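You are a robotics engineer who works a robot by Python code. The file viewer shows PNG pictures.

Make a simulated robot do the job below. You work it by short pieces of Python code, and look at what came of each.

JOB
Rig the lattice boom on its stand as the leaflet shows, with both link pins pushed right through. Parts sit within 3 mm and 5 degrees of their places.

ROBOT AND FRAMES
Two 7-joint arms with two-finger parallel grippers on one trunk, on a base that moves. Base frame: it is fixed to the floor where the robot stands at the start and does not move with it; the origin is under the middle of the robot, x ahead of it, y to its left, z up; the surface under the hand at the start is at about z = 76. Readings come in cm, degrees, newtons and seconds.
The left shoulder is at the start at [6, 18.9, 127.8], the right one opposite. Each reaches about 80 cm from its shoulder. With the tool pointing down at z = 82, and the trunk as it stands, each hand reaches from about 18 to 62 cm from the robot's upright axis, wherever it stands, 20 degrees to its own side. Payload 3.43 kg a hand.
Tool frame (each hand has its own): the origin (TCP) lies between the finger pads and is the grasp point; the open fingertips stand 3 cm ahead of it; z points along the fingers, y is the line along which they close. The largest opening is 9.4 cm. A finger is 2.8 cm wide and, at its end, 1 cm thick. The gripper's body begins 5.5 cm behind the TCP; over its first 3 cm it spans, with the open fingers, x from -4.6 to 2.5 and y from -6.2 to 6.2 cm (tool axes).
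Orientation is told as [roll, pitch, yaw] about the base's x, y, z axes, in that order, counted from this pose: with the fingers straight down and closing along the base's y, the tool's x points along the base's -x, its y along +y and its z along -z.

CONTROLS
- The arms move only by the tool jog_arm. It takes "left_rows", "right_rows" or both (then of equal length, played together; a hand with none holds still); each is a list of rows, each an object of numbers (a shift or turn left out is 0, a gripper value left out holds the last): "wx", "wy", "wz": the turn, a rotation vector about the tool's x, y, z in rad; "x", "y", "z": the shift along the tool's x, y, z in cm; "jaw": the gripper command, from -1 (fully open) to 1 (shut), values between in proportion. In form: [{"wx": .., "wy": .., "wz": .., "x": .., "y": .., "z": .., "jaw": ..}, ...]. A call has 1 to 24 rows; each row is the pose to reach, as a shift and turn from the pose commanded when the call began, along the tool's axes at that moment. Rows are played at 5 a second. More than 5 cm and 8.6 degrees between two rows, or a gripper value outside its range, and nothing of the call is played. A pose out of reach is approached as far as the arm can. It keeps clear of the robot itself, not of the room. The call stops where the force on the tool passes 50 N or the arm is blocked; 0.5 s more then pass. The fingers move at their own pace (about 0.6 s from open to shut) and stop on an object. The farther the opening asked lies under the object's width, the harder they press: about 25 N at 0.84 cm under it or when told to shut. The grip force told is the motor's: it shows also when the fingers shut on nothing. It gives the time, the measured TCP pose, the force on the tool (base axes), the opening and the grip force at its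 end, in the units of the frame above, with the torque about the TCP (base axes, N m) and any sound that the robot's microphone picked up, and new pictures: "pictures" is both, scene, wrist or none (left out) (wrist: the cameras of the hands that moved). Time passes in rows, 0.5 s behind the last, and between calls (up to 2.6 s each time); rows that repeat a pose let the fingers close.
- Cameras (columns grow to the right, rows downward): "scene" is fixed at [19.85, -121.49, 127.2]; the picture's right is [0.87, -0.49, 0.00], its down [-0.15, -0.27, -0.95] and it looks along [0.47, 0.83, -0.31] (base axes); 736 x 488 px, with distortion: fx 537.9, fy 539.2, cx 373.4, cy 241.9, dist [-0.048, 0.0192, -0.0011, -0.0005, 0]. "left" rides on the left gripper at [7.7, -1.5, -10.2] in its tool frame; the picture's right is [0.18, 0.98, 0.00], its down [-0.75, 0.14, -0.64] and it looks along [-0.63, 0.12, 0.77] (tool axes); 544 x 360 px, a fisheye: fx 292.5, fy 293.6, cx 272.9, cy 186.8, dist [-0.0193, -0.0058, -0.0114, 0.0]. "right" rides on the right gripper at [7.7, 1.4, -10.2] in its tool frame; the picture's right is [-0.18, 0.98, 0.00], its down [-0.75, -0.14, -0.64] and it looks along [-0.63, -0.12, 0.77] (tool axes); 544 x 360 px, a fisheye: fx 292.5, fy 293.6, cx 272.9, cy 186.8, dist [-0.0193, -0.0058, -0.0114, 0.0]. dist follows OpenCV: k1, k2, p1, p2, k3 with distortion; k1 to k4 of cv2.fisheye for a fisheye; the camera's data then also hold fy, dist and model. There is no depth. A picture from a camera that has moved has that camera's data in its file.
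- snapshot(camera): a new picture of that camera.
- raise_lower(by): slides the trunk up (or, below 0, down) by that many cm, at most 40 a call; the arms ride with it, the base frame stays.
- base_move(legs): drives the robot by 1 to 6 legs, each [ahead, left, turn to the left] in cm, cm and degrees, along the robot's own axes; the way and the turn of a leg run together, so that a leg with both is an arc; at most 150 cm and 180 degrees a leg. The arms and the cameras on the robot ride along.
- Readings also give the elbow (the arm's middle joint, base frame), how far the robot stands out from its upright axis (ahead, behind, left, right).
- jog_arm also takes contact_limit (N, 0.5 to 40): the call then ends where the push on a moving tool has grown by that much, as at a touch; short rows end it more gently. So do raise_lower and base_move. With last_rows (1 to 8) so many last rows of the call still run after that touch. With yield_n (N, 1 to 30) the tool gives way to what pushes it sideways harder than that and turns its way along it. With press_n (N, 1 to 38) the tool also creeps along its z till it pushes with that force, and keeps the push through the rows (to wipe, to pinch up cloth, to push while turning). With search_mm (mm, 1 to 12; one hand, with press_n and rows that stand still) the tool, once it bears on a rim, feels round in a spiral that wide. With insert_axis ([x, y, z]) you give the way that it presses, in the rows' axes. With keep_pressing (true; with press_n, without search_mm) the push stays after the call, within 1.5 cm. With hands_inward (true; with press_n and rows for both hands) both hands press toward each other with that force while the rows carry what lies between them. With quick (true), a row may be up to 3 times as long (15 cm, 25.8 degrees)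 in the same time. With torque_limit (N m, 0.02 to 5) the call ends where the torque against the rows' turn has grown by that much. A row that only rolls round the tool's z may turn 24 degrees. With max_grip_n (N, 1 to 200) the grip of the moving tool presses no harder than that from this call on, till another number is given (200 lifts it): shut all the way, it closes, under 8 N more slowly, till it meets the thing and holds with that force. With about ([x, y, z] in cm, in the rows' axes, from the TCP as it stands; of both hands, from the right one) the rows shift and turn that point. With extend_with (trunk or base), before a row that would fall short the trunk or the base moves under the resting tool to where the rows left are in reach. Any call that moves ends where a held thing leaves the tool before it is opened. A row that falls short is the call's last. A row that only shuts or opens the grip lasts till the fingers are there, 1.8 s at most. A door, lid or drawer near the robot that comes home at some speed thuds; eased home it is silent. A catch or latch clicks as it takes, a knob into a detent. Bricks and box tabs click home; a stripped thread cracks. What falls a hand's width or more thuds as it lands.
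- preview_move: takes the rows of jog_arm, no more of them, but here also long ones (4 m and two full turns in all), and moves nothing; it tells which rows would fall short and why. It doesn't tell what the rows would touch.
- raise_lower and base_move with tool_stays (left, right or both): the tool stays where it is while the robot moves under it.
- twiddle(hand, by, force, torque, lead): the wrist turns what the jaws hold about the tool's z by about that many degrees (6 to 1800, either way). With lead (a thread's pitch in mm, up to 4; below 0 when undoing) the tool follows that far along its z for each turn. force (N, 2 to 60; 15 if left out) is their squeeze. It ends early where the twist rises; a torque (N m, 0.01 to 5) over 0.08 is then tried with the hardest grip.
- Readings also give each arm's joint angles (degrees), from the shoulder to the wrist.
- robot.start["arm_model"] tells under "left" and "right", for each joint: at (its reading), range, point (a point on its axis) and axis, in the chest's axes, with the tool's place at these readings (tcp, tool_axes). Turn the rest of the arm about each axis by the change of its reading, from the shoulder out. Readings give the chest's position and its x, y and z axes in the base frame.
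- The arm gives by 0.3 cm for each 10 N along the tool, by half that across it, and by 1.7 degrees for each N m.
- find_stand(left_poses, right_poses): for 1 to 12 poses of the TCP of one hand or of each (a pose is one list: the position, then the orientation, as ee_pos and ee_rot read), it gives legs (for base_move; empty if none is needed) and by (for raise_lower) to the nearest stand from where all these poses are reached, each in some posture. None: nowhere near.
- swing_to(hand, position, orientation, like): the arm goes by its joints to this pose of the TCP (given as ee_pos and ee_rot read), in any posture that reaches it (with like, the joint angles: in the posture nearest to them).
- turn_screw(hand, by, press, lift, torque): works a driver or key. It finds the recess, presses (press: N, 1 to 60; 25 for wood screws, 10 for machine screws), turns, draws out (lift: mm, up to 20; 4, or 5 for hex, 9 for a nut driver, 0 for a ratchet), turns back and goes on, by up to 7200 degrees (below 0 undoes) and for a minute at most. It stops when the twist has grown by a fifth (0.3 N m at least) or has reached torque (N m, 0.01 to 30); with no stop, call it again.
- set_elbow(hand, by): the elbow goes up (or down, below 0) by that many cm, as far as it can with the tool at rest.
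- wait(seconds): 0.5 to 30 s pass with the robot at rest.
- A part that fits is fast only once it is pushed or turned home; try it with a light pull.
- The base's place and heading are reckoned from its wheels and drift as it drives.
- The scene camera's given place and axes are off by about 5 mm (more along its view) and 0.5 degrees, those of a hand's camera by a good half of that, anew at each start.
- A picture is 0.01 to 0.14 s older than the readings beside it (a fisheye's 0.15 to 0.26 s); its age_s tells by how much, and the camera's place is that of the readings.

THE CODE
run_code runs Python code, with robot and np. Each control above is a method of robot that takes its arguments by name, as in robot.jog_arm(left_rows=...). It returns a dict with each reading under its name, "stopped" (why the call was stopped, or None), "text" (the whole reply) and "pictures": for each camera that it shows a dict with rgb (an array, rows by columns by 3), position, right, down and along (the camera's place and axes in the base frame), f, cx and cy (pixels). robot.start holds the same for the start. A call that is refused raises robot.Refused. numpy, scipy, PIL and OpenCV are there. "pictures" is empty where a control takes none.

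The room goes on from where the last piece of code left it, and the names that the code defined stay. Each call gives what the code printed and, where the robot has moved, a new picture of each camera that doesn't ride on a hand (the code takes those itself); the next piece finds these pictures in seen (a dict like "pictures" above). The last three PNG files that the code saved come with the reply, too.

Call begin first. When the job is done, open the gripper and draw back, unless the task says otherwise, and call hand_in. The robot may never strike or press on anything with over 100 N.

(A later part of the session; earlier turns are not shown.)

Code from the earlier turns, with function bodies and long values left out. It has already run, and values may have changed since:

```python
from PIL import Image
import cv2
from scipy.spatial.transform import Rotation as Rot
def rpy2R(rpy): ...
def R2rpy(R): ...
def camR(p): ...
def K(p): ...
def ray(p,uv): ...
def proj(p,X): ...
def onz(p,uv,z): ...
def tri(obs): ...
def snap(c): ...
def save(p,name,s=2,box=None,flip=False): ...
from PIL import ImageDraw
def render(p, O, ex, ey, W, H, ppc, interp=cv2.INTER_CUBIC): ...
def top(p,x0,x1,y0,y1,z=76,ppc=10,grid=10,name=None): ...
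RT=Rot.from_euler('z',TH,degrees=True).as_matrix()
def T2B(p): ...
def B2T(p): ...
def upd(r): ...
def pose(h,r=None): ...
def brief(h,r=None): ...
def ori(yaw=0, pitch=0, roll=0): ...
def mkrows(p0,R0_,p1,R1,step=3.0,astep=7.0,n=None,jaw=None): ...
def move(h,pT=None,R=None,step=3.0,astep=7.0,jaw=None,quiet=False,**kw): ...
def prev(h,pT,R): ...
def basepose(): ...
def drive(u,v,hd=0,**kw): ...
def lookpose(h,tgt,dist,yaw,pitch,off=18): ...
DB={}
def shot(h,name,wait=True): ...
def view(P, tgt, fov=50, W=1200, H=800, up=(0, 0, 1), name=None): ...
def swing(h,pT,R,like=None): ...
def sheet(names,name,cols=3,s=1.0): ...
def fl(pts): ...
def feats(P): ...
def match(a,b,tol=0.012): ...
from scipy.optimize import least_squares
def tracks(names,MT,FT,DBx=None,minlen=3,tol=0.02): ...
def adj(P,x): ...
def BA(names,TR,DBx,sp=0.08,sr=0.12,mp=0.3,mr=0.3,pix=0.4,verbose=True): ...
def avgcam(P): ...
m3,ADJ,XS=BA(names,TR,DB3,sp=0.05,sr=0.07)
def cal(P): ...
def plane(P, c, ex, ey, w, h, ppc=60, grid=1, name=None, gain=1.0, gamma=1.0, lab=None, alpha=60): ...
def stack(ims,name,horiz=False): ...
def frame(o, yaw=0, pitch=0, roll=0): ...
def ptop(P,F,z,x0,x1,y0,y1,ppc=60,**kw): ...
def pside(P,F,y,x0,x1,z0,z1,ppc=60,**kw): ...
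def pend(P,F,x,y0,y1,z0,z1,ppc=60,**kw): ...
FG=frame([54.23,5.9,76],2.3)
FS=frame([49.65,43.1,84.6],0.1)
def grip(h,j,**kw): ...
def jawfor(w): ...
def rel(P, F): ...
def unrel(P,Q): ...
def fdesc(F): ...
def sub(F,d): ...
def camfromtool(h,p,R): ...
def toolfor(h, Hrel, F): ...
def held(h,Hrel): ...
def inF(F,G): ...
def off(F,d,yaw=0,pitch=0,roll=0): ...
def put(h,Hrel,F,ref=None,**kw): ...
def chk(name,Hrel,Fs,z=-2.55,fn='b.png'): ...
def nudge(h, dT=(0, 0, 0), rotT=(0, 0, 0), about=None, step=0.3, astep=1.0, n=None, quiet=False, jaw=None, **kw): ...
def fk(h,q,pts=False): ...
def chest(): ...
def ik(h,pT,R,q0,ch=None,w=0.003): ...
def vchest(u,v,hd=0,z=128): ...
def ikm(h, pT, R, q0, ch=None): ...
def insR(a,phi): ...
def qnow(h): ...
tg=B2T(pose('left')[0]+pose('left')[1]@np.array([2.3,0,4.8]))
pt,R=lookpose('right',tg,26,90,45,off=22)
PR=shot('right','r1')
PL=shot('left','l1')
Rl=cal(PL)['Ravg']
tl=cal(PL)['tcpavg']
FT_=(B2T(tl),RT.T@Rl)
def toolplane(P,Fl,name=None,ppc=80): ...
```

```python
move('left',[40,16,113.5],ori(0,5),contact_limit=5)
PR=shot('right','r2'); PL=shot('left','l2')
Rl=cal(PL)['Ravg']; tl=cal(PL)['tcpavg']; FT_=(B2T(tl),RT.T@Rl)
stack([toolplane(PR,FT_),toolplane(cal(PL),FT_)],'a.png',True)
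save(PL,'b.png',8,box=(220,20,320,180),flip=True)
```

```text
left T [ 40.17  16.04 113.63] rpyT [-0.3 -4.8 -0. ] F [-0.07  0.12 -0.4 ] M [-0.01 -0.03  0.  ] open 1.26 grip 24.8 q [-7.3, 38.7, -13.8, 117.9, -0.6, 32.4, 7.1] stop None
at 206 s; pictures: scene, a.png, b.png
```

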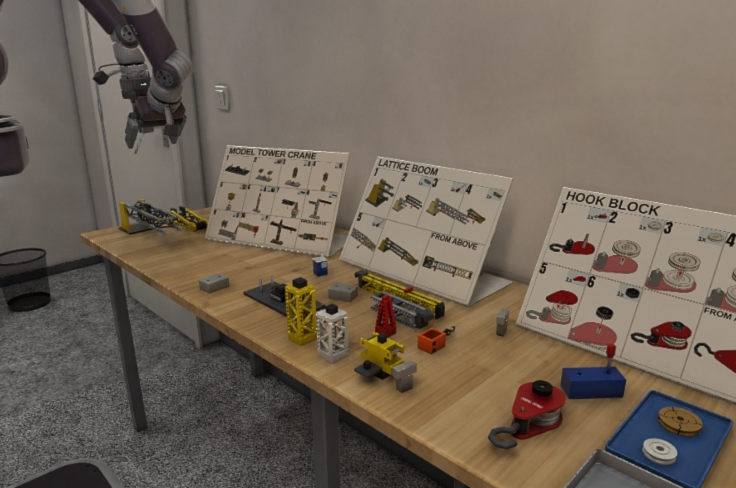

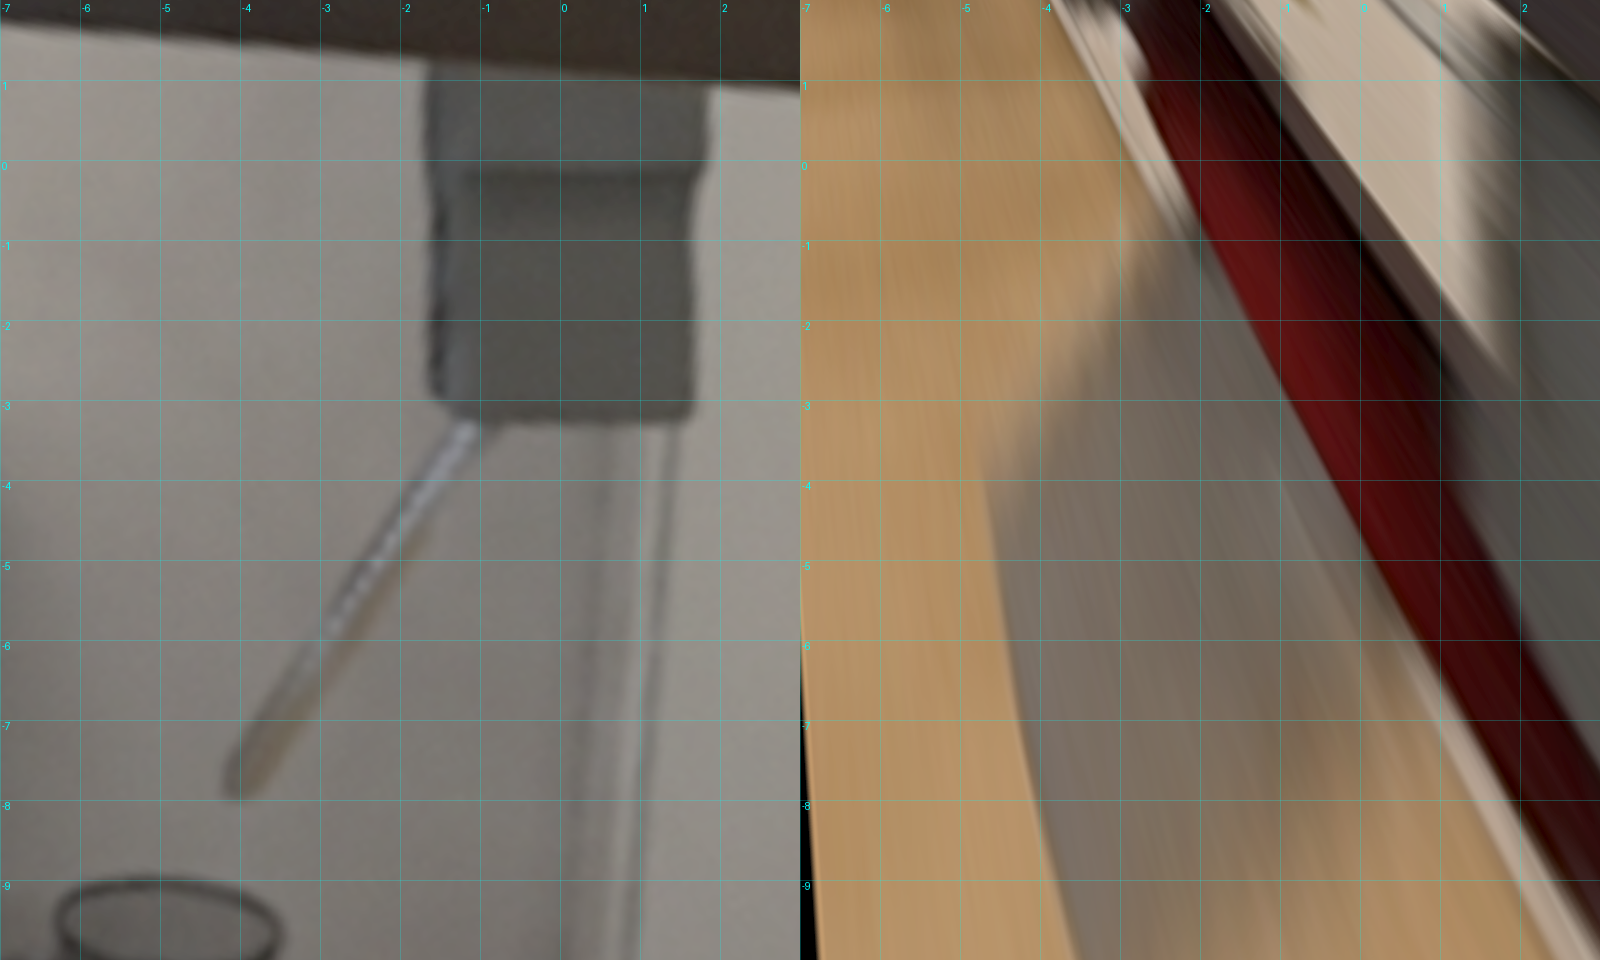

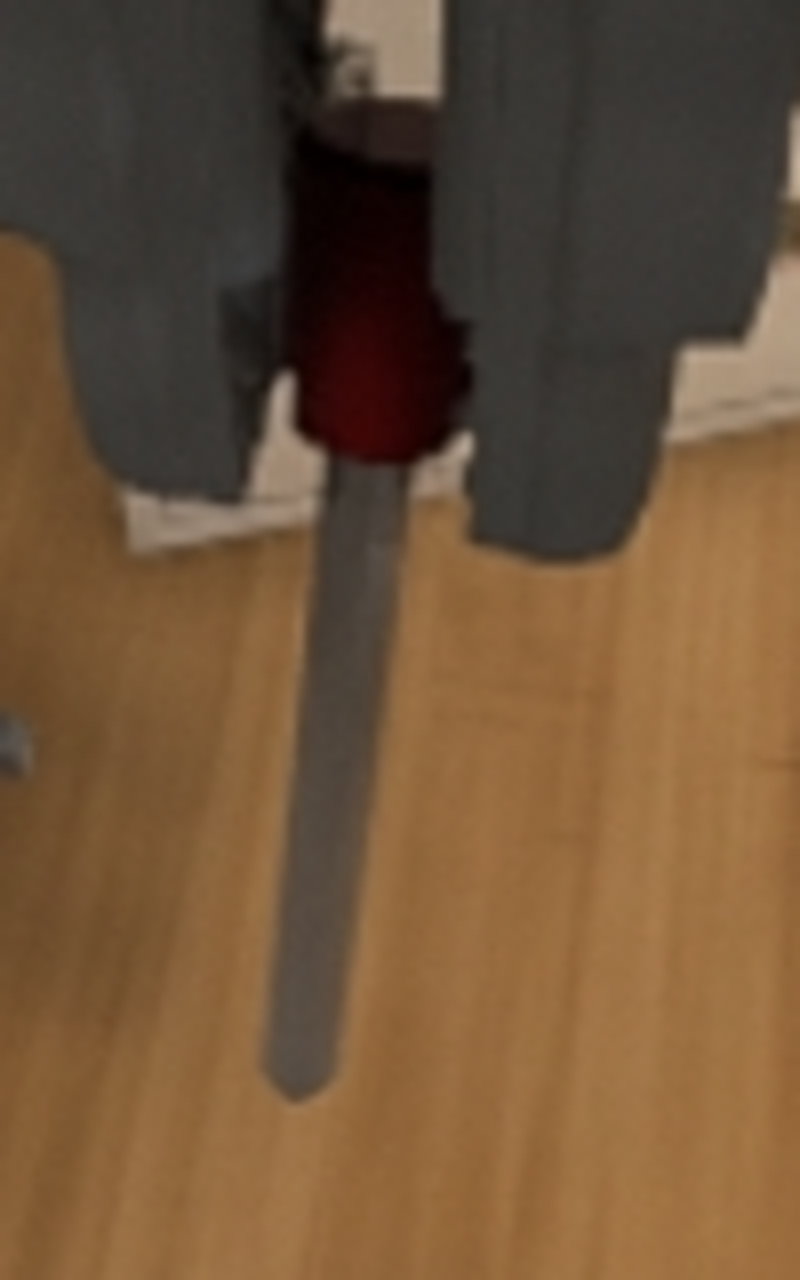

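```python
def intool(P):
    Pc=cal(P); Q=dict(Pc); R=Pc['Ravg']; Q['position']=R.T@(Pc['position']-Pc['tcpavg'])
    for k in ('right','down','along'): Q[k]=R.T@Pc[k]
    return Q
LT=intool(DB['l2'])
def unflip(x,y,box,s): return (box[2]-x/s-0.5,box[3]-y/s-0.5)
bx=(220,20,320,180)
for nm,(x,y) in dict(tip=(298,1098),s1=(301,1060),s2=(337,740),s3=(366,480)).items():
    d=ray(LT,unflip(x,y,bx,8))[0]; o=LT['position']
    # meet the plane that holds the axis seen by the right camera and the tool's y
    a=np.radians(33.2); n=np.array([np.cos(a),0,-np.sin(a)]); t=(np.array([4.15,0,7.95])-o)@n/(d@n); print(nm,o+t*d)
def pinlines(tip,d,L=6.0):
    d=d/np.linalg.norm(d); e1=np.cross(d,[0.1,0.9,0.3]); e1/=np.linalg.norm(e1); e2=np.cross(d,e1); th=np.linspace(0,2*np.pi,40)[:,None]
    return [tip-d*s+r*(np.cos(th)*e1+np.sin(th)*e2) for s,r in [(0,0.12),(0.3,0.29),(2,0.29),(4,0.29),(L,0.5),(L+0.4,0.65),(L+2.0,0.65)]]
def overlay(P,lines,box,s,name=None,col=(0,255,0),flip=True,gamma=0.7):
    im=Image.fromarray(P['rgb']).crop(box); im=im.resize((int(im.width*s),int(im.height*s)),Image.LANCZOS).point(lambda v:255*(v/255)**gamma); d=ImageDraw.Draw(im)
    for l in lines:
        uv=(proj(P,l)+0.5-np.array(box[:2]))*s; d.line([tuple(x) for x in uv],fill=col)
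    if flip: im=im.rotate(180)
    if name: im.save(name)
    return im
a=np.radians(33.2); PINd=np.array([np.sin(a),0,np.cos(a)]); PINt=np.array([4.15,0,7.95])
overlay(LT,pinlines(PINt,PINd),(240,25,310,180),7,'a.png')
```

```text
tip [4.07 0.   7.83]
s1 [3.84 0.02 7.47]
s2 [2.12 0.03 4.85]
s3 [0.97 0.04 3.09]
at 206 s; pictures: a.png
```

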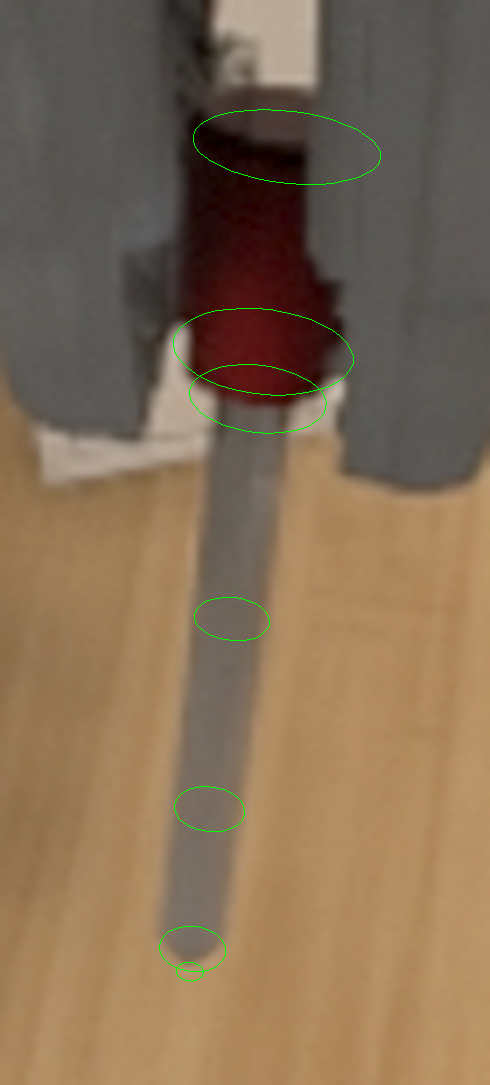

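```python
def pinrel(tip,d):
    d=d/np.linalg.norm(d); Z=np.cross([0,1,0],d); Z/=np.linalg.norm(Z); X=np.cross(d,Z); Rp=np.stack([X,d,Z],1)
    Q=camfromtool('left',np.zeros(3),np.eye(3)); C=camR(Q); return C.T@(tip-Q['position']),C.T@Rp
PINt=np.array([4.05,0.01,7.78]); PINd=np.array([np.sin(a),-0.005,np.cos(a)]); HP=pinrel(PINt,PINd)
move('right',[32,-16,115],ori(50,15),astep=8)
move('right',[22,-32,120],ori(0,0),astep=8)
r=upd(robot.raise_lower(by=-8)); print(B2T(chest()[0]))
HOLE=sub(FS,[1.6,-2.8,-3.2]); PHI=-25
for d in [(0,-6,12),(0,-3,0),(0,5.5,0)]:
    p,R=toolfor('left',HP,off(HOLE,d,pitch=PHI)); print(p,R2rpy(RT.T@R),*ikm('left',p,R,np.array([49,62,51,54,-75,-54,-135.])))
```

```text
right T [ 32.   -16.1  115.14] rpyT [ -0.1 -15.4  49.6] F [0.1 0.7 0.6] M [0.02 0.02 0.01] open 9.41 grip 0.0 q [6.9, 5.8, 21.1, 122.9, 31.6, 24.7, -84.1] stop None
right T [ 22.16 -31.85 119.84] rpyT [-0.1  0.3  0.2] F [-1.07  0.62 -0.6 ] M [-0.01  0.01 -0.01] open 9.41 grip 0.1 q [34.3, 0.0, 11.4, 128.8, -0.4, 40.0, -33.5] stop None
[ -6.06   1.57 120.25]
[32.12 41.89 94.17] [  40.52   49.42 -147.23] [  58.95   29.68   60.19   83.2   -79.29  -58.85 -142.95] 1.9837214426269072e-05 29.05194340843792
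[35.12 41.89 82.17] [  40.52   49.42 -147.23] [  54.31   56.11   61.41   56.2   -74.22  -58.48 -143.83] 2.300708723437614e-05 28.16584812876664
[43.62 41.91 82.17] [  40.52   49.42 -147.23] [  43.65   64.28   49.95   51.01  -68.65  -53.94 -134.96] 5.075593581368994e-06 37.04317493131538
at 211 s; pictures: scene
```

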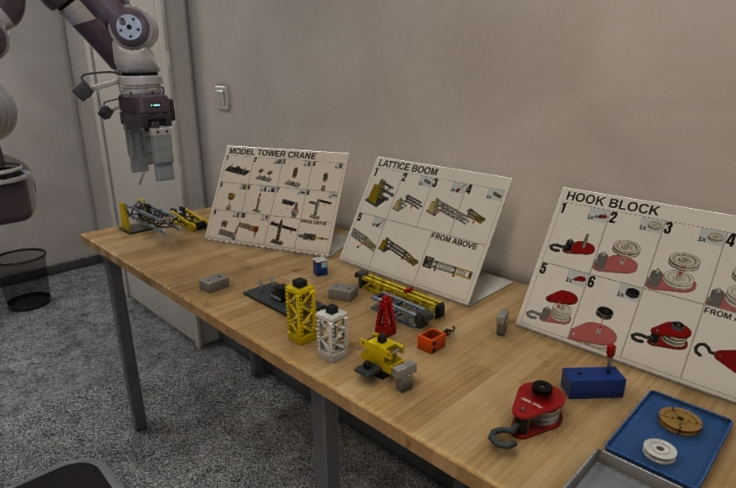

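```python
move('left',[43,36,100],ori(0,5))
P=shot('left','k1'); Pc=cal(P)
ptop(Pc,FS,0.36,-8,12,-6,6,ppc=60,gamma=0.7,name='a.png')
p,R=toolfor('left',HP,off(HOLE,(0,-7,16),pitch=PHI)); q,e,m=ikm('left',p,R,np.array([58,30,60,83,-79,-58,-143.])); print(p,q,B2T(camfromtool('left',T2B(p),R)['position']))
move('left',[33,41,101],ori(0,5))
swing('left',p,R,[float(x) for x in q])
P=shot('left','k2'); save(P,'b.png',2.5)
```

```text
left T [ 42.96  36.35 100.03] rpyT [-0.  -5.   0.1] F [ 0.64 -0.29 -0.5 ] M [ 0.01 -0.01  0.  ] open 1.26 grip 25.3 q [19.9, 51.5, -11.2, 102.8, 3.4, 32.2, -23.4] stop None
[31.12 41.88 98.17] [  60.61   22.72   56.69   91.96  -81.94  -58.82 -141.  ] [ 26.68  48.21 108.58]
left T [ 33.12  40.87 100.93] rpyT [ 0.  -5.1  0.1] F [ 0.29  1.37 -1.3 ] M [-0.   -0.01 -0.03] open 1.26 grip 25.1 q [31.9, 40.0, -6.7, 119.0, 6.9, 23.5, -38.8] stop None
Traceback (most recent call last):
  File "code52", line 7, in <module>
    swing('left',p,R,[float(x) for x in q])
    ~~~~~^^^^^^^^^^^^^^^^^^^^^^^^^^^^^^^^^^
  File "code11", line 6, in swing
    r=upd(robot.swing_to(**kw)); brief(h); return r
          ~~~~~~~~~~~~~~^^^^^^
Refused: it found no way there; nothing moved
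at 215 s; pictures: scene, a.png
```

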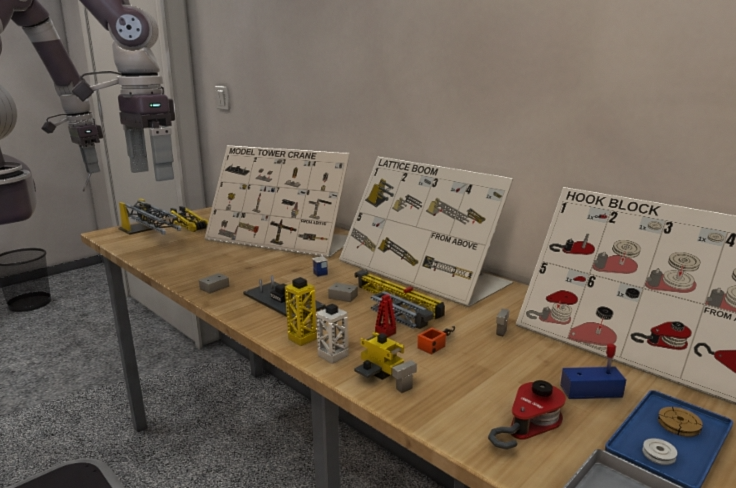

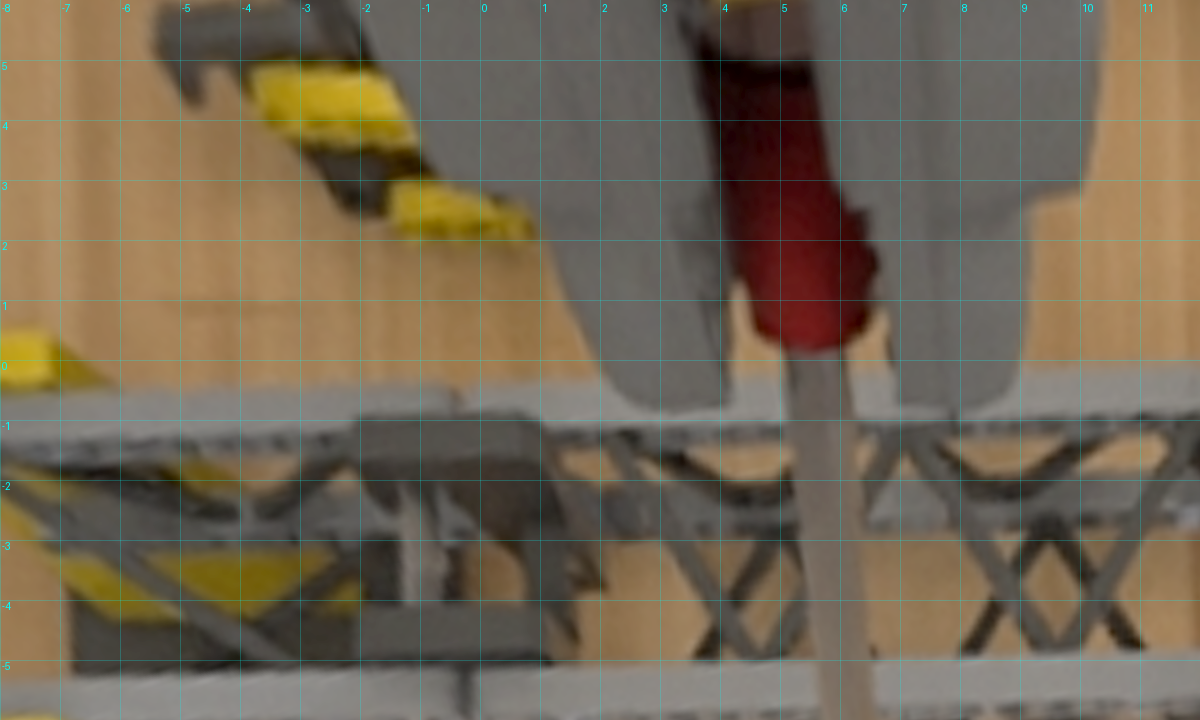

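```python
FS0=FS
FS=off(FS0,[-0.95,-3.2,0],yaw=1.1); print(fdesc(FS))
ptop(cal(DB['k1']),FS,0.36,-8,14,-4,4,ppc=60,gamma=0.7,name='a.png')
HOLE=sub(FS,[1.6,-2.8,-3.2])
p,R=toolfor('left',HP,off(HOLE,(0,-5,17),pitch=PHI)); q,e,m=ikm('left',p,R,np.array([58,30,60,83,-79,-58,-143.])); print(p,q,m)
def jpath(h,qs,n):
    cp,cR=chest(); q0=qnow(h); p0,R0_=fk(h,q0); rows=[]; Q=[q0]+list(qs); tt=np.linspace(0,len(qs),n+1)[1:]
    for t in tt:
        i=min(int(t),len(qs)-1); qq=Q[i]+(Q[i+1]-Q[i])*(t-i); p,R=fk(h,qq)
        dp=R0_.T@(p-p0); dr=Rot.from_matrix(R0_.T@R).as_rotvec()
        rows.append(dict(x=float(dp[0]),y=float(dp[1]),z=float(dp[2]),wx=float(dr[0]),wy=float(dr[1]),wz=float(dr[2])))
        if len(rows)%4==0: print('  ',B2T(cp+cR@p),B2T(cR@R[:,2]))
    return rows
rows=jpath('left',[q],24)
print(robot.preview_move(left_rows=rows)['text'])
```

```text
[46.45 44.04 84.6   1.2   0.    0.  ]
[29.95 42.52 99.17] [  62.78   20.91   55.17   94.96  -83.21  -58.89 -140.58] 31.417508084735744
   [32.52 46.71 99.78] [ 0.19  0.18 -0.97]
   [32.61 50.53 99.11] [ 0.33  0.27 -0.9 ]
   [32.86 51.88 98.65] [ 0.49  0.27 -0.83]
   [32.79 50.74 98.36] [ 0.65  0.17 -0.74]
   [31.94 47.42 98.43] [ 0.77 -0.   -0.63]
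   [29.95 42.51 99.16] [ 0.84 -0.22 -0.49]
every row is in reach
at 215 s; pictures: scene, a.png
```

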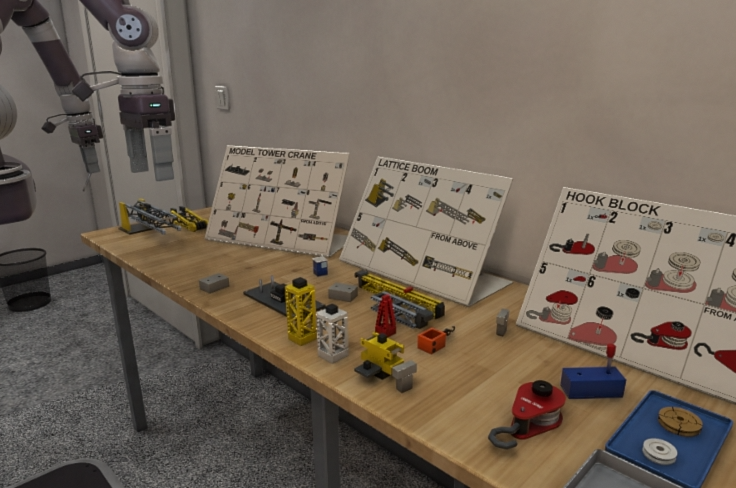

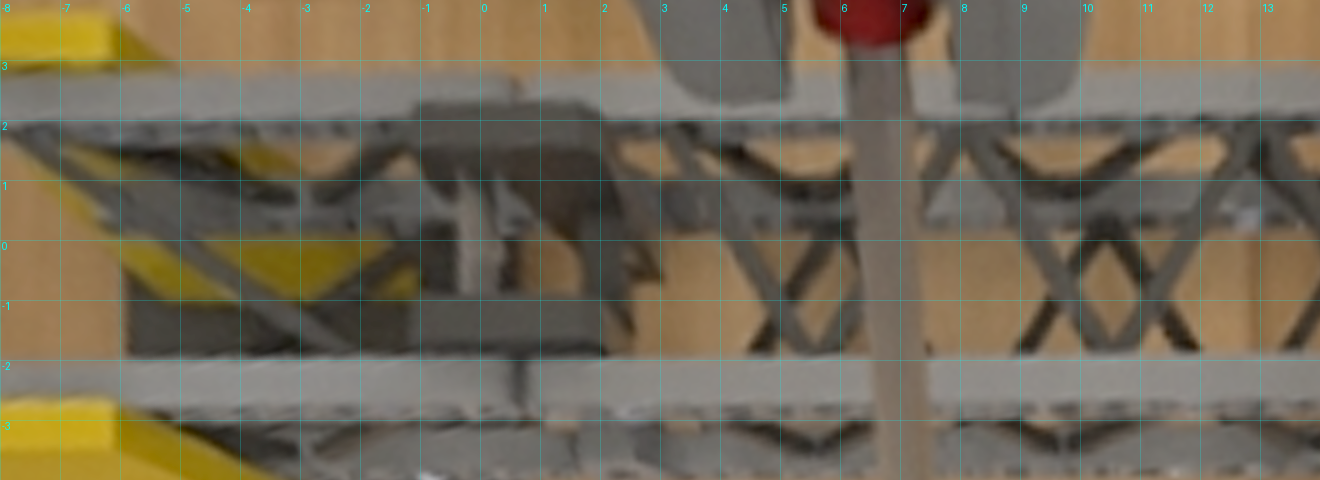

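```python
r=upd(robot.jog_arm(left_rows=rows,contact_limit=8)); brief('left')
P=shot('left','k2'); save(P,'b.png',2.5); print(inF(HOLE,held('left',HP)))
```

```text
left T [30.01 42.81 99.18] rpyT [  40.6   49.1 -146.4] F [ 0.01 -0.32  0.6 ] M [-0.    0.03  0.01] open 1.26 grip 25.0 q [62.9, 13.2, 66.1, 86.9, -86.5, -58.4, -134.8] stop None
[ -0.21  -5.01  16.91  -0.12 -25.22  -0.27]
at 226 s; pictures: scene, b.png
```

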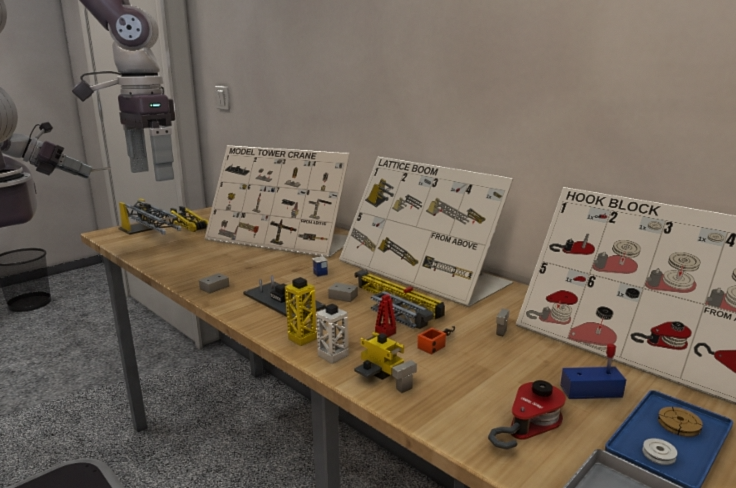

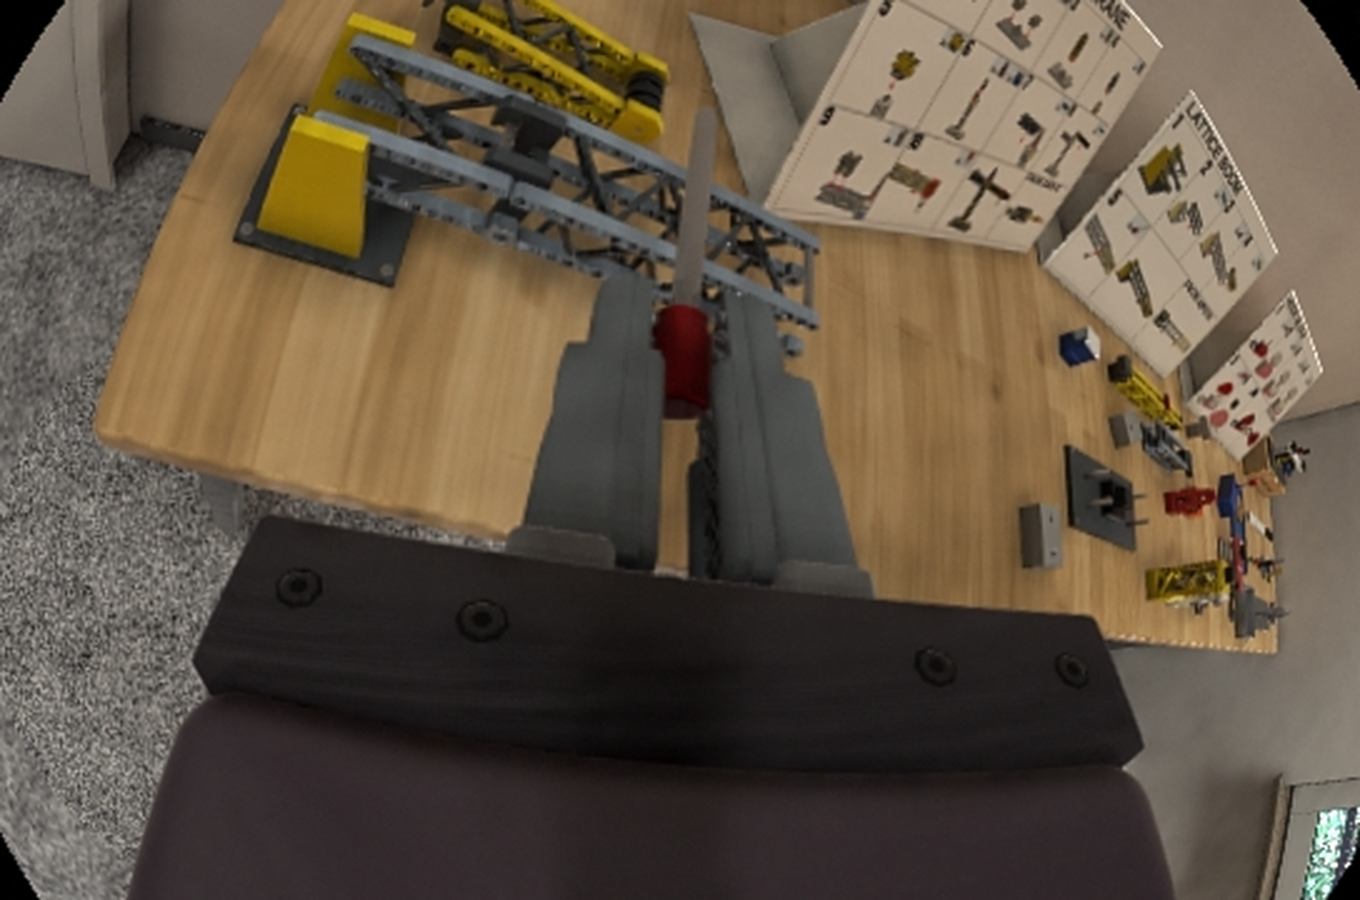

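```python
for nm,d in [('k3',(-3,-2,6)),('k4',(7,-2,2)),('k5',(1.5,-1.8,0.5))]:
    put('left',HP,off(HOLE,d,pitch=PHI),HOLE,step=2,contact_limit=4); shot('left',nm)
ims=[pside(cal(DB[n]),HOLE,0,-3,3,-1.5,4,ppc=90,gamma=0.7,alpha=50) for n in ['k3','k4','k5']]
stack(ims,'a.png',True)
save(DB['k5'],'b.png',6,box=(170,0,370,150))
```

```text
left T [32.89 45.73 88.22] rpyT [  40.5   49.7 -145.9] F [0.32 0.01 0.1 ] M [-0.01  0.06 -0.01] open 1.26 grip 25.4 q [60.8, 41.1, 64.5, 63.4, -82.0, -58.3, -138.5] stop None
   held [ -3.19  -1.98   6.09   0.14 -24.84   0.25]
left T [33.18 35.38 84.15] rpyT [  40.4   49.6 -146.4] F [ 0.    0.73 -0.3 ] M [-0.    0.02  0.01] open 1.26 grip 25.6 q [48.9, 40.5, 77.0, 64.8, -63.0, -61.4, -153.5] stop None
   held [  7.23  -1.92   2.    -0.23 -24.84   0.12]
left T [33.15 41.09 82.65] rpyT [  40.5   49.5 -145.9] F [1.06 0.42 0.4 ] M [ 0.01 -0.   -0.01] open 1.26 grip 24.9 q [56.1, 49.3, 69.2, 57.6, -73.1, -59.2, -146.8] stop None
   held [  1.45  -1.83   0.49   0.21 -24.95   0.07]
at 240 s; pictures: scene, a.png, b.png
```

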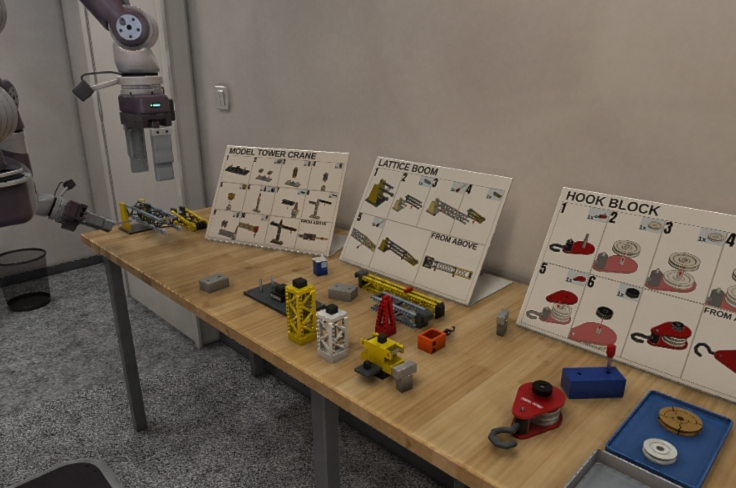

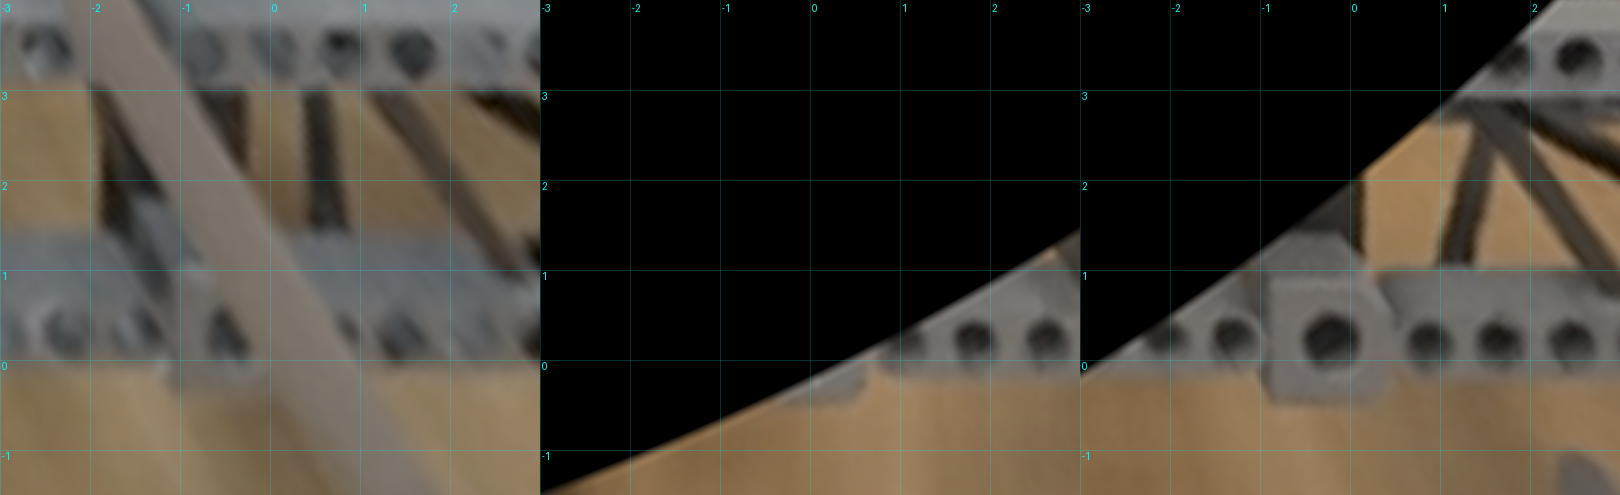

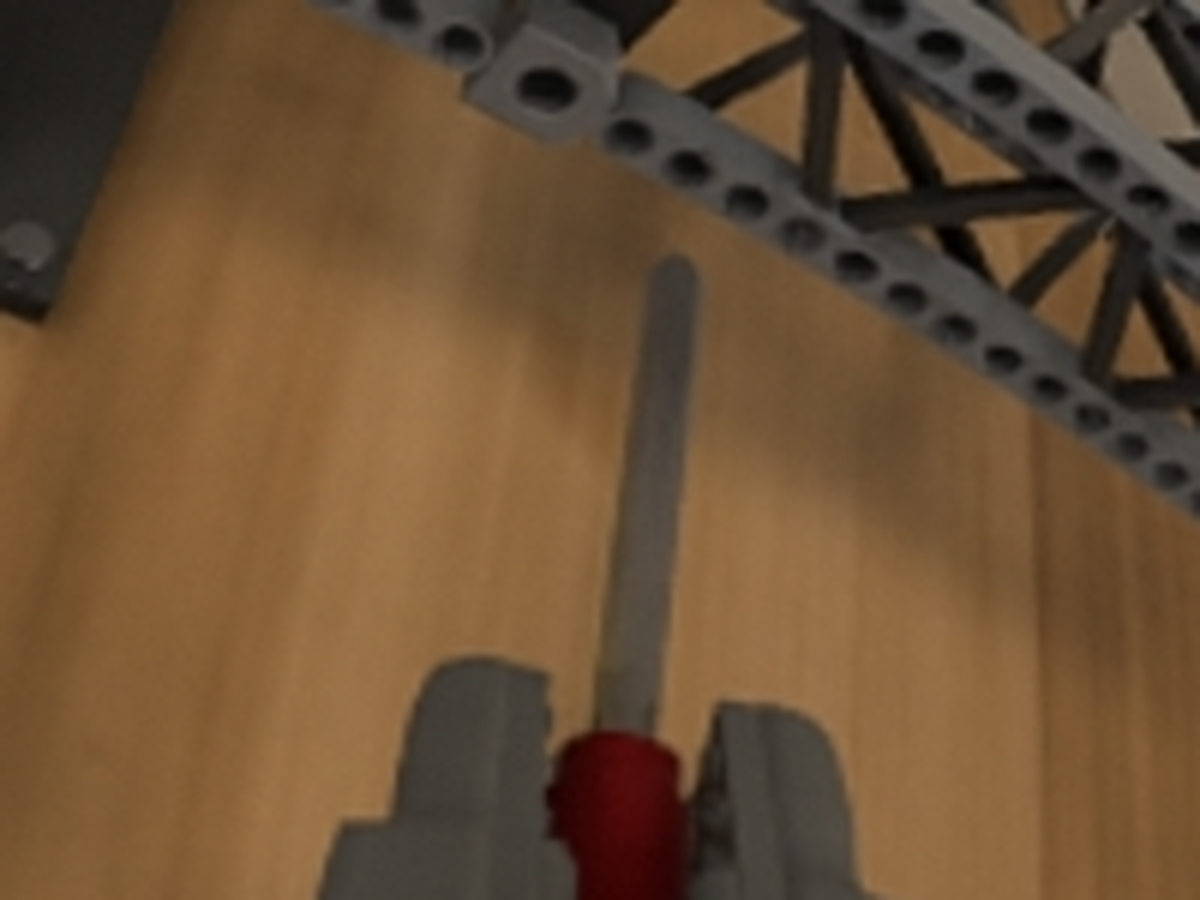

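```python
from scipy.ndimage import map_coordinates, gaussian_filter
from scipy.optimize import minimize
def holelist(n_lo=11,n_up=12,back=5):
    L=[(0,0,0.32)]+[(1.05+0.8*k,0,0.26) for k in range(n_lo)]+[(-0.47+0.8*k,3.2,0.26) for k in range(n_up)]+[(-1.1-0.8*k,0,0.26) for k in range(back)]+[(-1.3-0.8*k,3.2,0.26) for k in range(back)]
    return np.array(L)
def findholes(Pc,F,HL,rng=0.3,ppc=50):
    out=[]; g=dict(Pc); 
    for x,z,r in HL:
        c=F[0]+F[1]@np.array([x,0,z]); uv=proj(Pc,T2B(c))[0]
        if not(6<uv[0]<537 and 5<uv[1]<354): continue
        w=r+rng+0.15; n=int(2*w*ppc)+1; O=c-F[1][:,0]*w+F[1][:,2]*w
        im=render(Pc,T2B(O),T2B(F[1][:,0]),T2B(-F[1][:,2]),n,n,ppc).astype(np.float32).mean(2)
        m=int((r+0.12)*ppc); yy,xx=np.mgrid[-m:m+1,-m:m+1]; rr=np.hypot(xx,yy)/ppc
        T=np.where(rr<r,-1.,1.)*np.exp(-((rr-r)/0.09)**2)*(rr<r+0.12); T[T>0]/=T[T>0].sum(); T[T<0]/=-T[T<0].sum()
        s=cv2.filter2D(np.log(im+8),-1,T.astype(np.float32))[m:-m,m:-m]; iy,ix=np.unravel_index(s.argmax(),s.shape)
        if iy in(0,s.shape[0]-1) or ix in(0,s.shape[1]-1): continue
        dx=(ix+m)/ppc-w; dz=w-(iy+m)/ppc
        out.append((x,z,dx,dz,s.max(),*proj(Pc,T2B(c+F[1]@np.array([dx,0,dz])))[0]))
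    return np.array(out)
H1=off(HOLE,[-0.12,0.3,0])
for n in ['k4','k5']:
    o=findholes(cal(DB[n]),H1,holelist()); print(n); print(o[:,:5])
```

```text
k4
[[ 2.65  0.    0.15 -0.07  0.42]
 [ 3.45  0.    0.17 -0.07  0.37]
 [ 4.25  0.    0.15 -0.09  0.46]
 [ 5.05  0.    0.17 -0.07  0.41]
 [ 5.85  0.    0.17 -0.09  0.41]
 [ 6.65  0.    0.19 -0.07  0.46]
 [ 7.45  0.    0.19 -0.09  0.39]
 [ 8.25  0.    0.19 -0.01  0.2 ]
 [ 9.05  0.    0.27 -0.01  0.24]
 [ 7.53  3.2   0.09 -0.07  0.57]
 [ 8.33  3.2   0.09 -0.09  0.57]]
k5
[[ 0.    0.    0.01 -0.03  0.61]
 [ 1.05  0.    0.07 -0.07  0.44]
 [ 1.85  0.    0.05 -0.07  0.48]
 [ 2.65  0.    0.09 -0.07  0.46]
 [ 3.45  0.    0.09 -0.03  0.29]
 [ 4.25  0.    0.11 -0.07  0.5 ]
 [ 5.05  0.    0.11 -0.05  0.4 ]
 [ 5.85  0.    0.11 -0.05  0.34]
 [ 6.65  0.    0.11 -0.05  0.45]
 [ 7.45  0.    0.13 -0.05  0.35]
 [ 8.25  0.    0.11 -0.01  0.31]
 [ 9.05  0.    0.09 -0.05  0.27]
 [ 2.73  3.2   0.09 -0.03  0.64]
 [ 3.53  3.2   0.09 -0.05  0.61]
 [ 4.33  3.2   0.07 -0.03  0.62]
 [ 5.13  3.2   0.05 -0.05  0.55]
 [ 5.93  3.2   0.05 -0.03  0.47]
 [ 6.73  3.2   0.05 -0.03  0.58]
 [ 7.53  3.2   0.01 -0.03  0.48]
 [ 8.33  3.2   0.01 -0.05  0.52]
 [-1.1   0.   -0.01 -0.03  0.44]]
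at 240 s; pictures: none, as the robot has not moved
```

```python
HGf=sub(FG,[-0.2+1.6,-2.8,0.65])
HLg=np.array([(1.05+0.813*k,0,0.26) for k in range(20)]+[(-0.47+0.8*k,3.2,0.26) for k in range(22)]+[(17.6,0,0.32)])
for n in ['g2','g3']:
    o=findholes(ADJ[n],HGf,HLg,rng=0.2)
    for z in (0,3.2):
        s=(o[:,1]==z)&(o[:,4]>0.2)&(o[:,0]!=17.6); print(n,z,s.sum(),np.polyfit(o[s,0],o[s,2],1).round(4).tolist(),np.polyfit(o[s,0],o[s,3],1).round(4).tolist())
    print(o[-1,:5])
```

```text
g2 0 14 [0.0038, -0.0475] [-0.0002, 0.0314]
g2 3.2 15 [0.0056, -0.0819] [0.0015, 0.0127]
[17.6   0.    0.01  0.03  0.36]
g3 0 14 [-0.0024, 0.0322] [0.0021, -0.0095]
g3 3.2 20 [-0.0044, 0.0337] [0.0061, -0.0627]
[17.6   0.   -0.01 -0.01  0.55]
at 240 s; pictures: none, as the robot has not moved
```

```python
def holelist(n_lo=11,n_up=12,back=1):
    L=[(0,0,0.32)]+[(1.05+0.8135*k,0,0.26) for k in range(n_lo)]+[(-0.49+0.8005*k,3.2,0.26) for k in range(n_up)]+[(-1.1-0.8*k,0,0.26) for k in range(back)]
    return np.array(L)
def fitface(Ps,F,HL,thr=0.3,prior=(0.4,1.0),verbose=True):
    for it in range(2):
        obs=[]
        for Pc in Ps:
            o=findholes(Pc,F,HL,rng=0.3 if it==0 else 0.15,ppc=80); obs.append(o[o[:,4]>thr] if len(o) else o)
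        def f(x):
            G=off(F,x[:3],x[3],x[4],x[5]); r=[]
            for Pc,o in zip(Ps,obs):
                if len(o): r.append(((proj(Pc,(G[0]+np.c_[o[:,0],0*o[:,0],o[:,1]]@G[1].T)@RT.T)-o[:,5:7])/0.3).ravel())
            return np.r_[np.concatenate(r),x[:3]/prior[0],x[3]/prior[1],x[4:]/0.3]
        s=least_squares(f,np.zeros(6),loss='soft_l1'); F=off(F,s.x[:3],*s.x[3:])
    if verbose: print('n',[len(o) for o in obs],'rms px',round(np.sqrt(np.mean(s.fun[:-6]**2))*0.3,2),'sd',np.sqrt(np.diag(np.linalg.inv(s.jac.T@s.jac))))
    return F
for ns in [['k4'],['k5'],['k3'],['k4','k5'],['k3','k4','k5']]:
    G=fitface([cal(DB[n]) for n in ns],H1,holelist()); print(ns,inF(H1,G))
```

```text
n [11] rms px 0.14 sd [0.02 0.06 0.04 0.44 0.29 0.27]
['k4'] [ 0.11 -0.03 -0.06  0.61  0.4   0.01]
n [19] rms px 0.19 sd [0.02 0.04 0.03 0.26 0.16 0.23]
['k5'] [-0.02 -0.18  0.07  1.16  0.7   0.09]
n [4] rms px 0.38 sd [0.13 0.15 0.14 0.57 0.37 0.28]
['k3'] [-0.06 -0.08  0.01  0.84  0.46  0.07]
n [10, 19] rms px 0.34 sd [0.01 0.03 0.02 0.26 0.16 0.24]
['k4', 'k5'] [ 0.09 -0.   -0.04  0.4   0.48 -0.24]
n [4, 10, 19] rms px 0.42 sd [0.01 0.03 0.02 0.24 0.17 0.22]
['k3', 'k4', 'k5'] [ 0.1   0.06 -0.09  0.09  0.18 -0.13]
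at 240 s; pictures: none, as the robot has not moved
```

```python
H2=off(H1,[0.06,0,-0.02],yaw=0.3)
def aim(name,H,Hp=None,fn='a.png',HL=None):
    Hp=Hp or HP
    P=shot('left',name); Pc=cal(P); Fp=unrel(Pc,Hp); print('pin in hole frame',inF(H,Fp))
    o=findholes(Pc,H,holelist() if HL is None else HL,ppc=80)
    if len(o):
        s=o[:,4]>0.3; print('holes seen',s.sum(),'eye',o[0,:5],'mean',o[s,2:4].mean(0))
    d=Fp[1][:,1]; tip=Fp[0]; t=((H[0]-tip)@H[1][:,1])/(d@H[1][:,1]); hit=H[1].T@(tip+t*d-H[0]); print('axis meets face at',hit)
    th=np.linspace(0,2*np.pi,40)[:,None]; circ=tip+t*d+0.29*(np.cos(th)*H[1][:,0]+np.sin(th)*H[1][:,2])
    lines=[circ@RT.T]+[l@RT.T for l in pinlines(tip,d)[:2]]
    stack([overlay(P|{k:Pc[k] for k in('position','right','down','along')},lines,(235,0,335,90),8,flip=False),pside(Pc,H,0,-2,4,-2,4,ppc=120,gamma=0.7,alpha=50)],fn,True)
    return Pc
put('left',HP,off(H2,(0,-0.7,0),pitch=PHI),H2,step=0.5,contact_limit=3)
Pc=aim('k6',H2)
```

```text
left T [34.54 42.61 82.08] rpyT [  40.5   49.3 -145.9] F [ 0.92 -0.06 -0.8 ] M [ 0.02 -0.01 -0.02] open 1.26 grip 25.8 q [55.5, 52.9, 65.6, 54.5, -74.4, -58.2, -143.1] stop None
   held [  0.03  -0.71  -0.08  -0.01 -25.06  -0.12]
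pin in hole frame [  0.02  -0.73  -0.12  -0.06 -25.08  -0.12]
holes seen 13 eye [ 0.    0.   -0.07 -0.18  0.79] mean [ 0.04 -0.19]
axis meets face at [ 0.02  0.   -0.12]
at 242 s; pictures: scene, a.png
```

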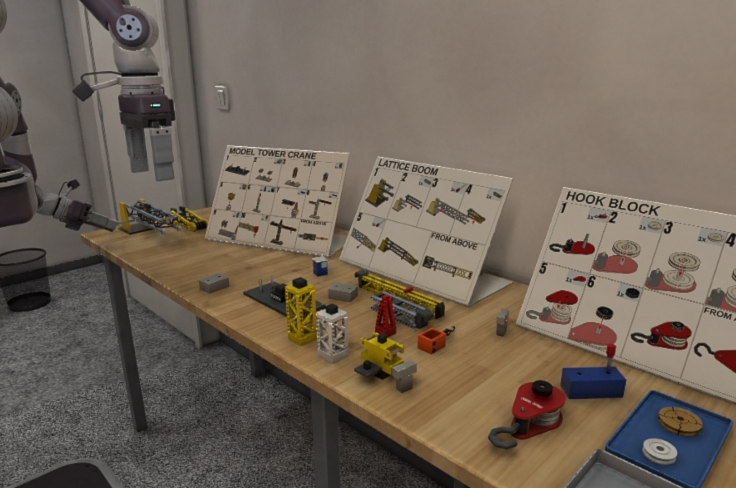

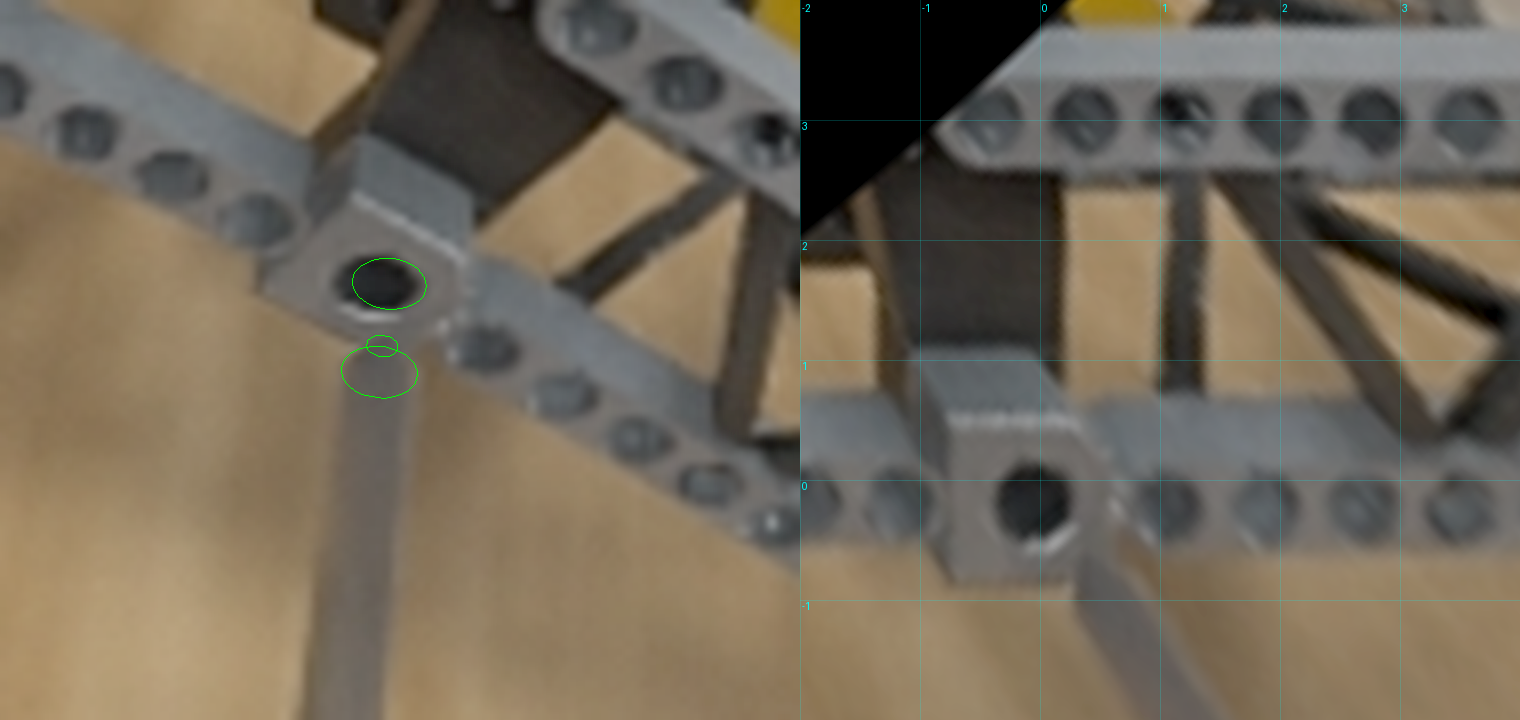

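```python
def relfit(Pc,H,Hp,HL=None,ang=(0.3,0.2,0.2)):
    HL=holelist() if HL is None else HL
    o=findholes(Pc,H,HL,ppc=80); o=o[o[:,4]>0.25]
    def f(x):
        G=off(H,x[:3],*x[3:]); return np.r_[((proj(Pc,(G[0]+np.c_[o[:,0],0*o[:,0],o[:,1]]@G[1].T)@RT.T)-o[:,5:7])/0.3).ravel(),x[:3]/0.3,x[3:]/np.array(ang)]
    s=least_squares(f,np.zeros(6),loss='soft_l1'); G=off(H,s.x[:3],*s.x[3:])
    print(len(o),'hole shift',s.x,'pin in hole',inF(G,unrel(Pc,Hp))); return G
relfit(cal(DB['k5']),H2,HP); relfit(Pc,H2,HP)
for i in range(3):
    P=shot('left','k6_%d'%i); relfit(cal(P),H2,HP); print('   ',B2T(P['position']),B2T(P['tcp']))
```

```text
21 hole shift [-0.06 -0.12  0.06  0.56  0.55  0.07] pin in hole [  1.56  -2.05   0.44  -0.59 -25.55  -0.06]
14 hole shift [-0.01 -0.07 -0.14  0.36  0.37  0.02] pin in hole [  0.02  -0.66   0.02  -0.41 -25.45  -0.15]
16 hole shift [-0.01 -0.08 -0.13  0.36  0.34 -0.01] pin in hole [  0.03  -0.65   0.01  -0.42 -25.43  -0.11]
    [30.08 48.97 92.29] [34.53 42.59 82.08]
17 hole shift [-0.01 -0.08 -0.13  0.39  0.4  -0.04] pin in hole [  0.03  -0.66   0.01  -0.47 -25.48  -0.09]
    [30.07 48.96 92.29] [34.53 42.59 82.08]
15 hole shift [-0.   -0.06 -0.14  0.26  0.34 -0.02] pin in hole [  0.02  -0.68   0.02  -0.33 -25.42  -0.11]
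    [30.08 48.97 92.29] [34.53 42.59 82.08]
at 243 s; pictures: scene
```

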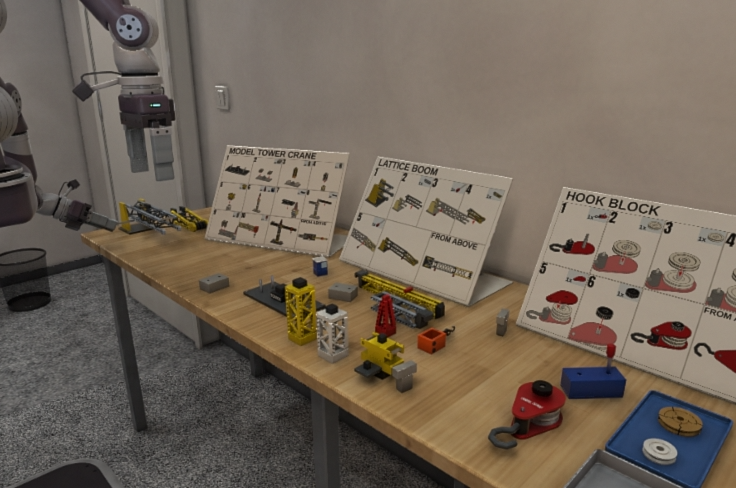

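```python
H3=off(H2,[-0.05,-0.07,-0.14],yaw=0.15)
nudge('left',H3[1]@np.array([-0.05,0.2,-0.02]),n=2,contact_limit=3)
nudge('left',H3[1]@np.array([0,1.2,0]),step=0.1,contact_limit=4); print(inF(H3,held('left',HP)))
Pc=aim('k7',H3); G=relfit(Pc,H3,HP); brief('left')
```

```text
left T [34.71 42.6  81.97] rpyT [  40.7   49.3 -145.9] F [ 0.24  0.45 -0.5 ] M [-0.01  0.04  0.  ] open 1.26 grip 25.0 q [55.2, 53.5, 65.2, 54.0, -74.4, -58.1, -142.7] stop None
left T [35.96 42.77 82.09] rpyT [  40.5   49.2 -145.8] F [-0.74  0.32  1.6 ] M [-0.02  0.05  0.04] open 1.26 grip 25.3 q [53.4, 54.0, 64.3, 53.2, -73.2, -57.6, -141.5] stop None
[ -0.06   0.78   0.05  -0.02 -25.11  -0.21]
pin in hole frame [ -0.01   0.77   0.08  -0.15 -25.11  -0.11]
holes seen 13 eye [0.   0.   0.02 0.13 0.19] mean [0.09 0.04]
axis meets face at [-0.02 -0.    0.08]
17 hole shift [ 0.05 -0.06  0.1   0.28  0.49 -0.12] pin in hole [ -0.06   0.83  -0.02  -0.49 -25.6    0.03]
left T [35.96 42.77 82.09] rpyT [  40.6   49.2 -145.8] F [ 0.7   0.63 -0.1 ] M [ 0.02 -0.03  0.07] open 1.26 grip 24.9 q [53.4, 54.0, 64.3, 53.2, -73.2, -57.6, -141.6] stop None
at 248 s; pictures: scene, a.png
```

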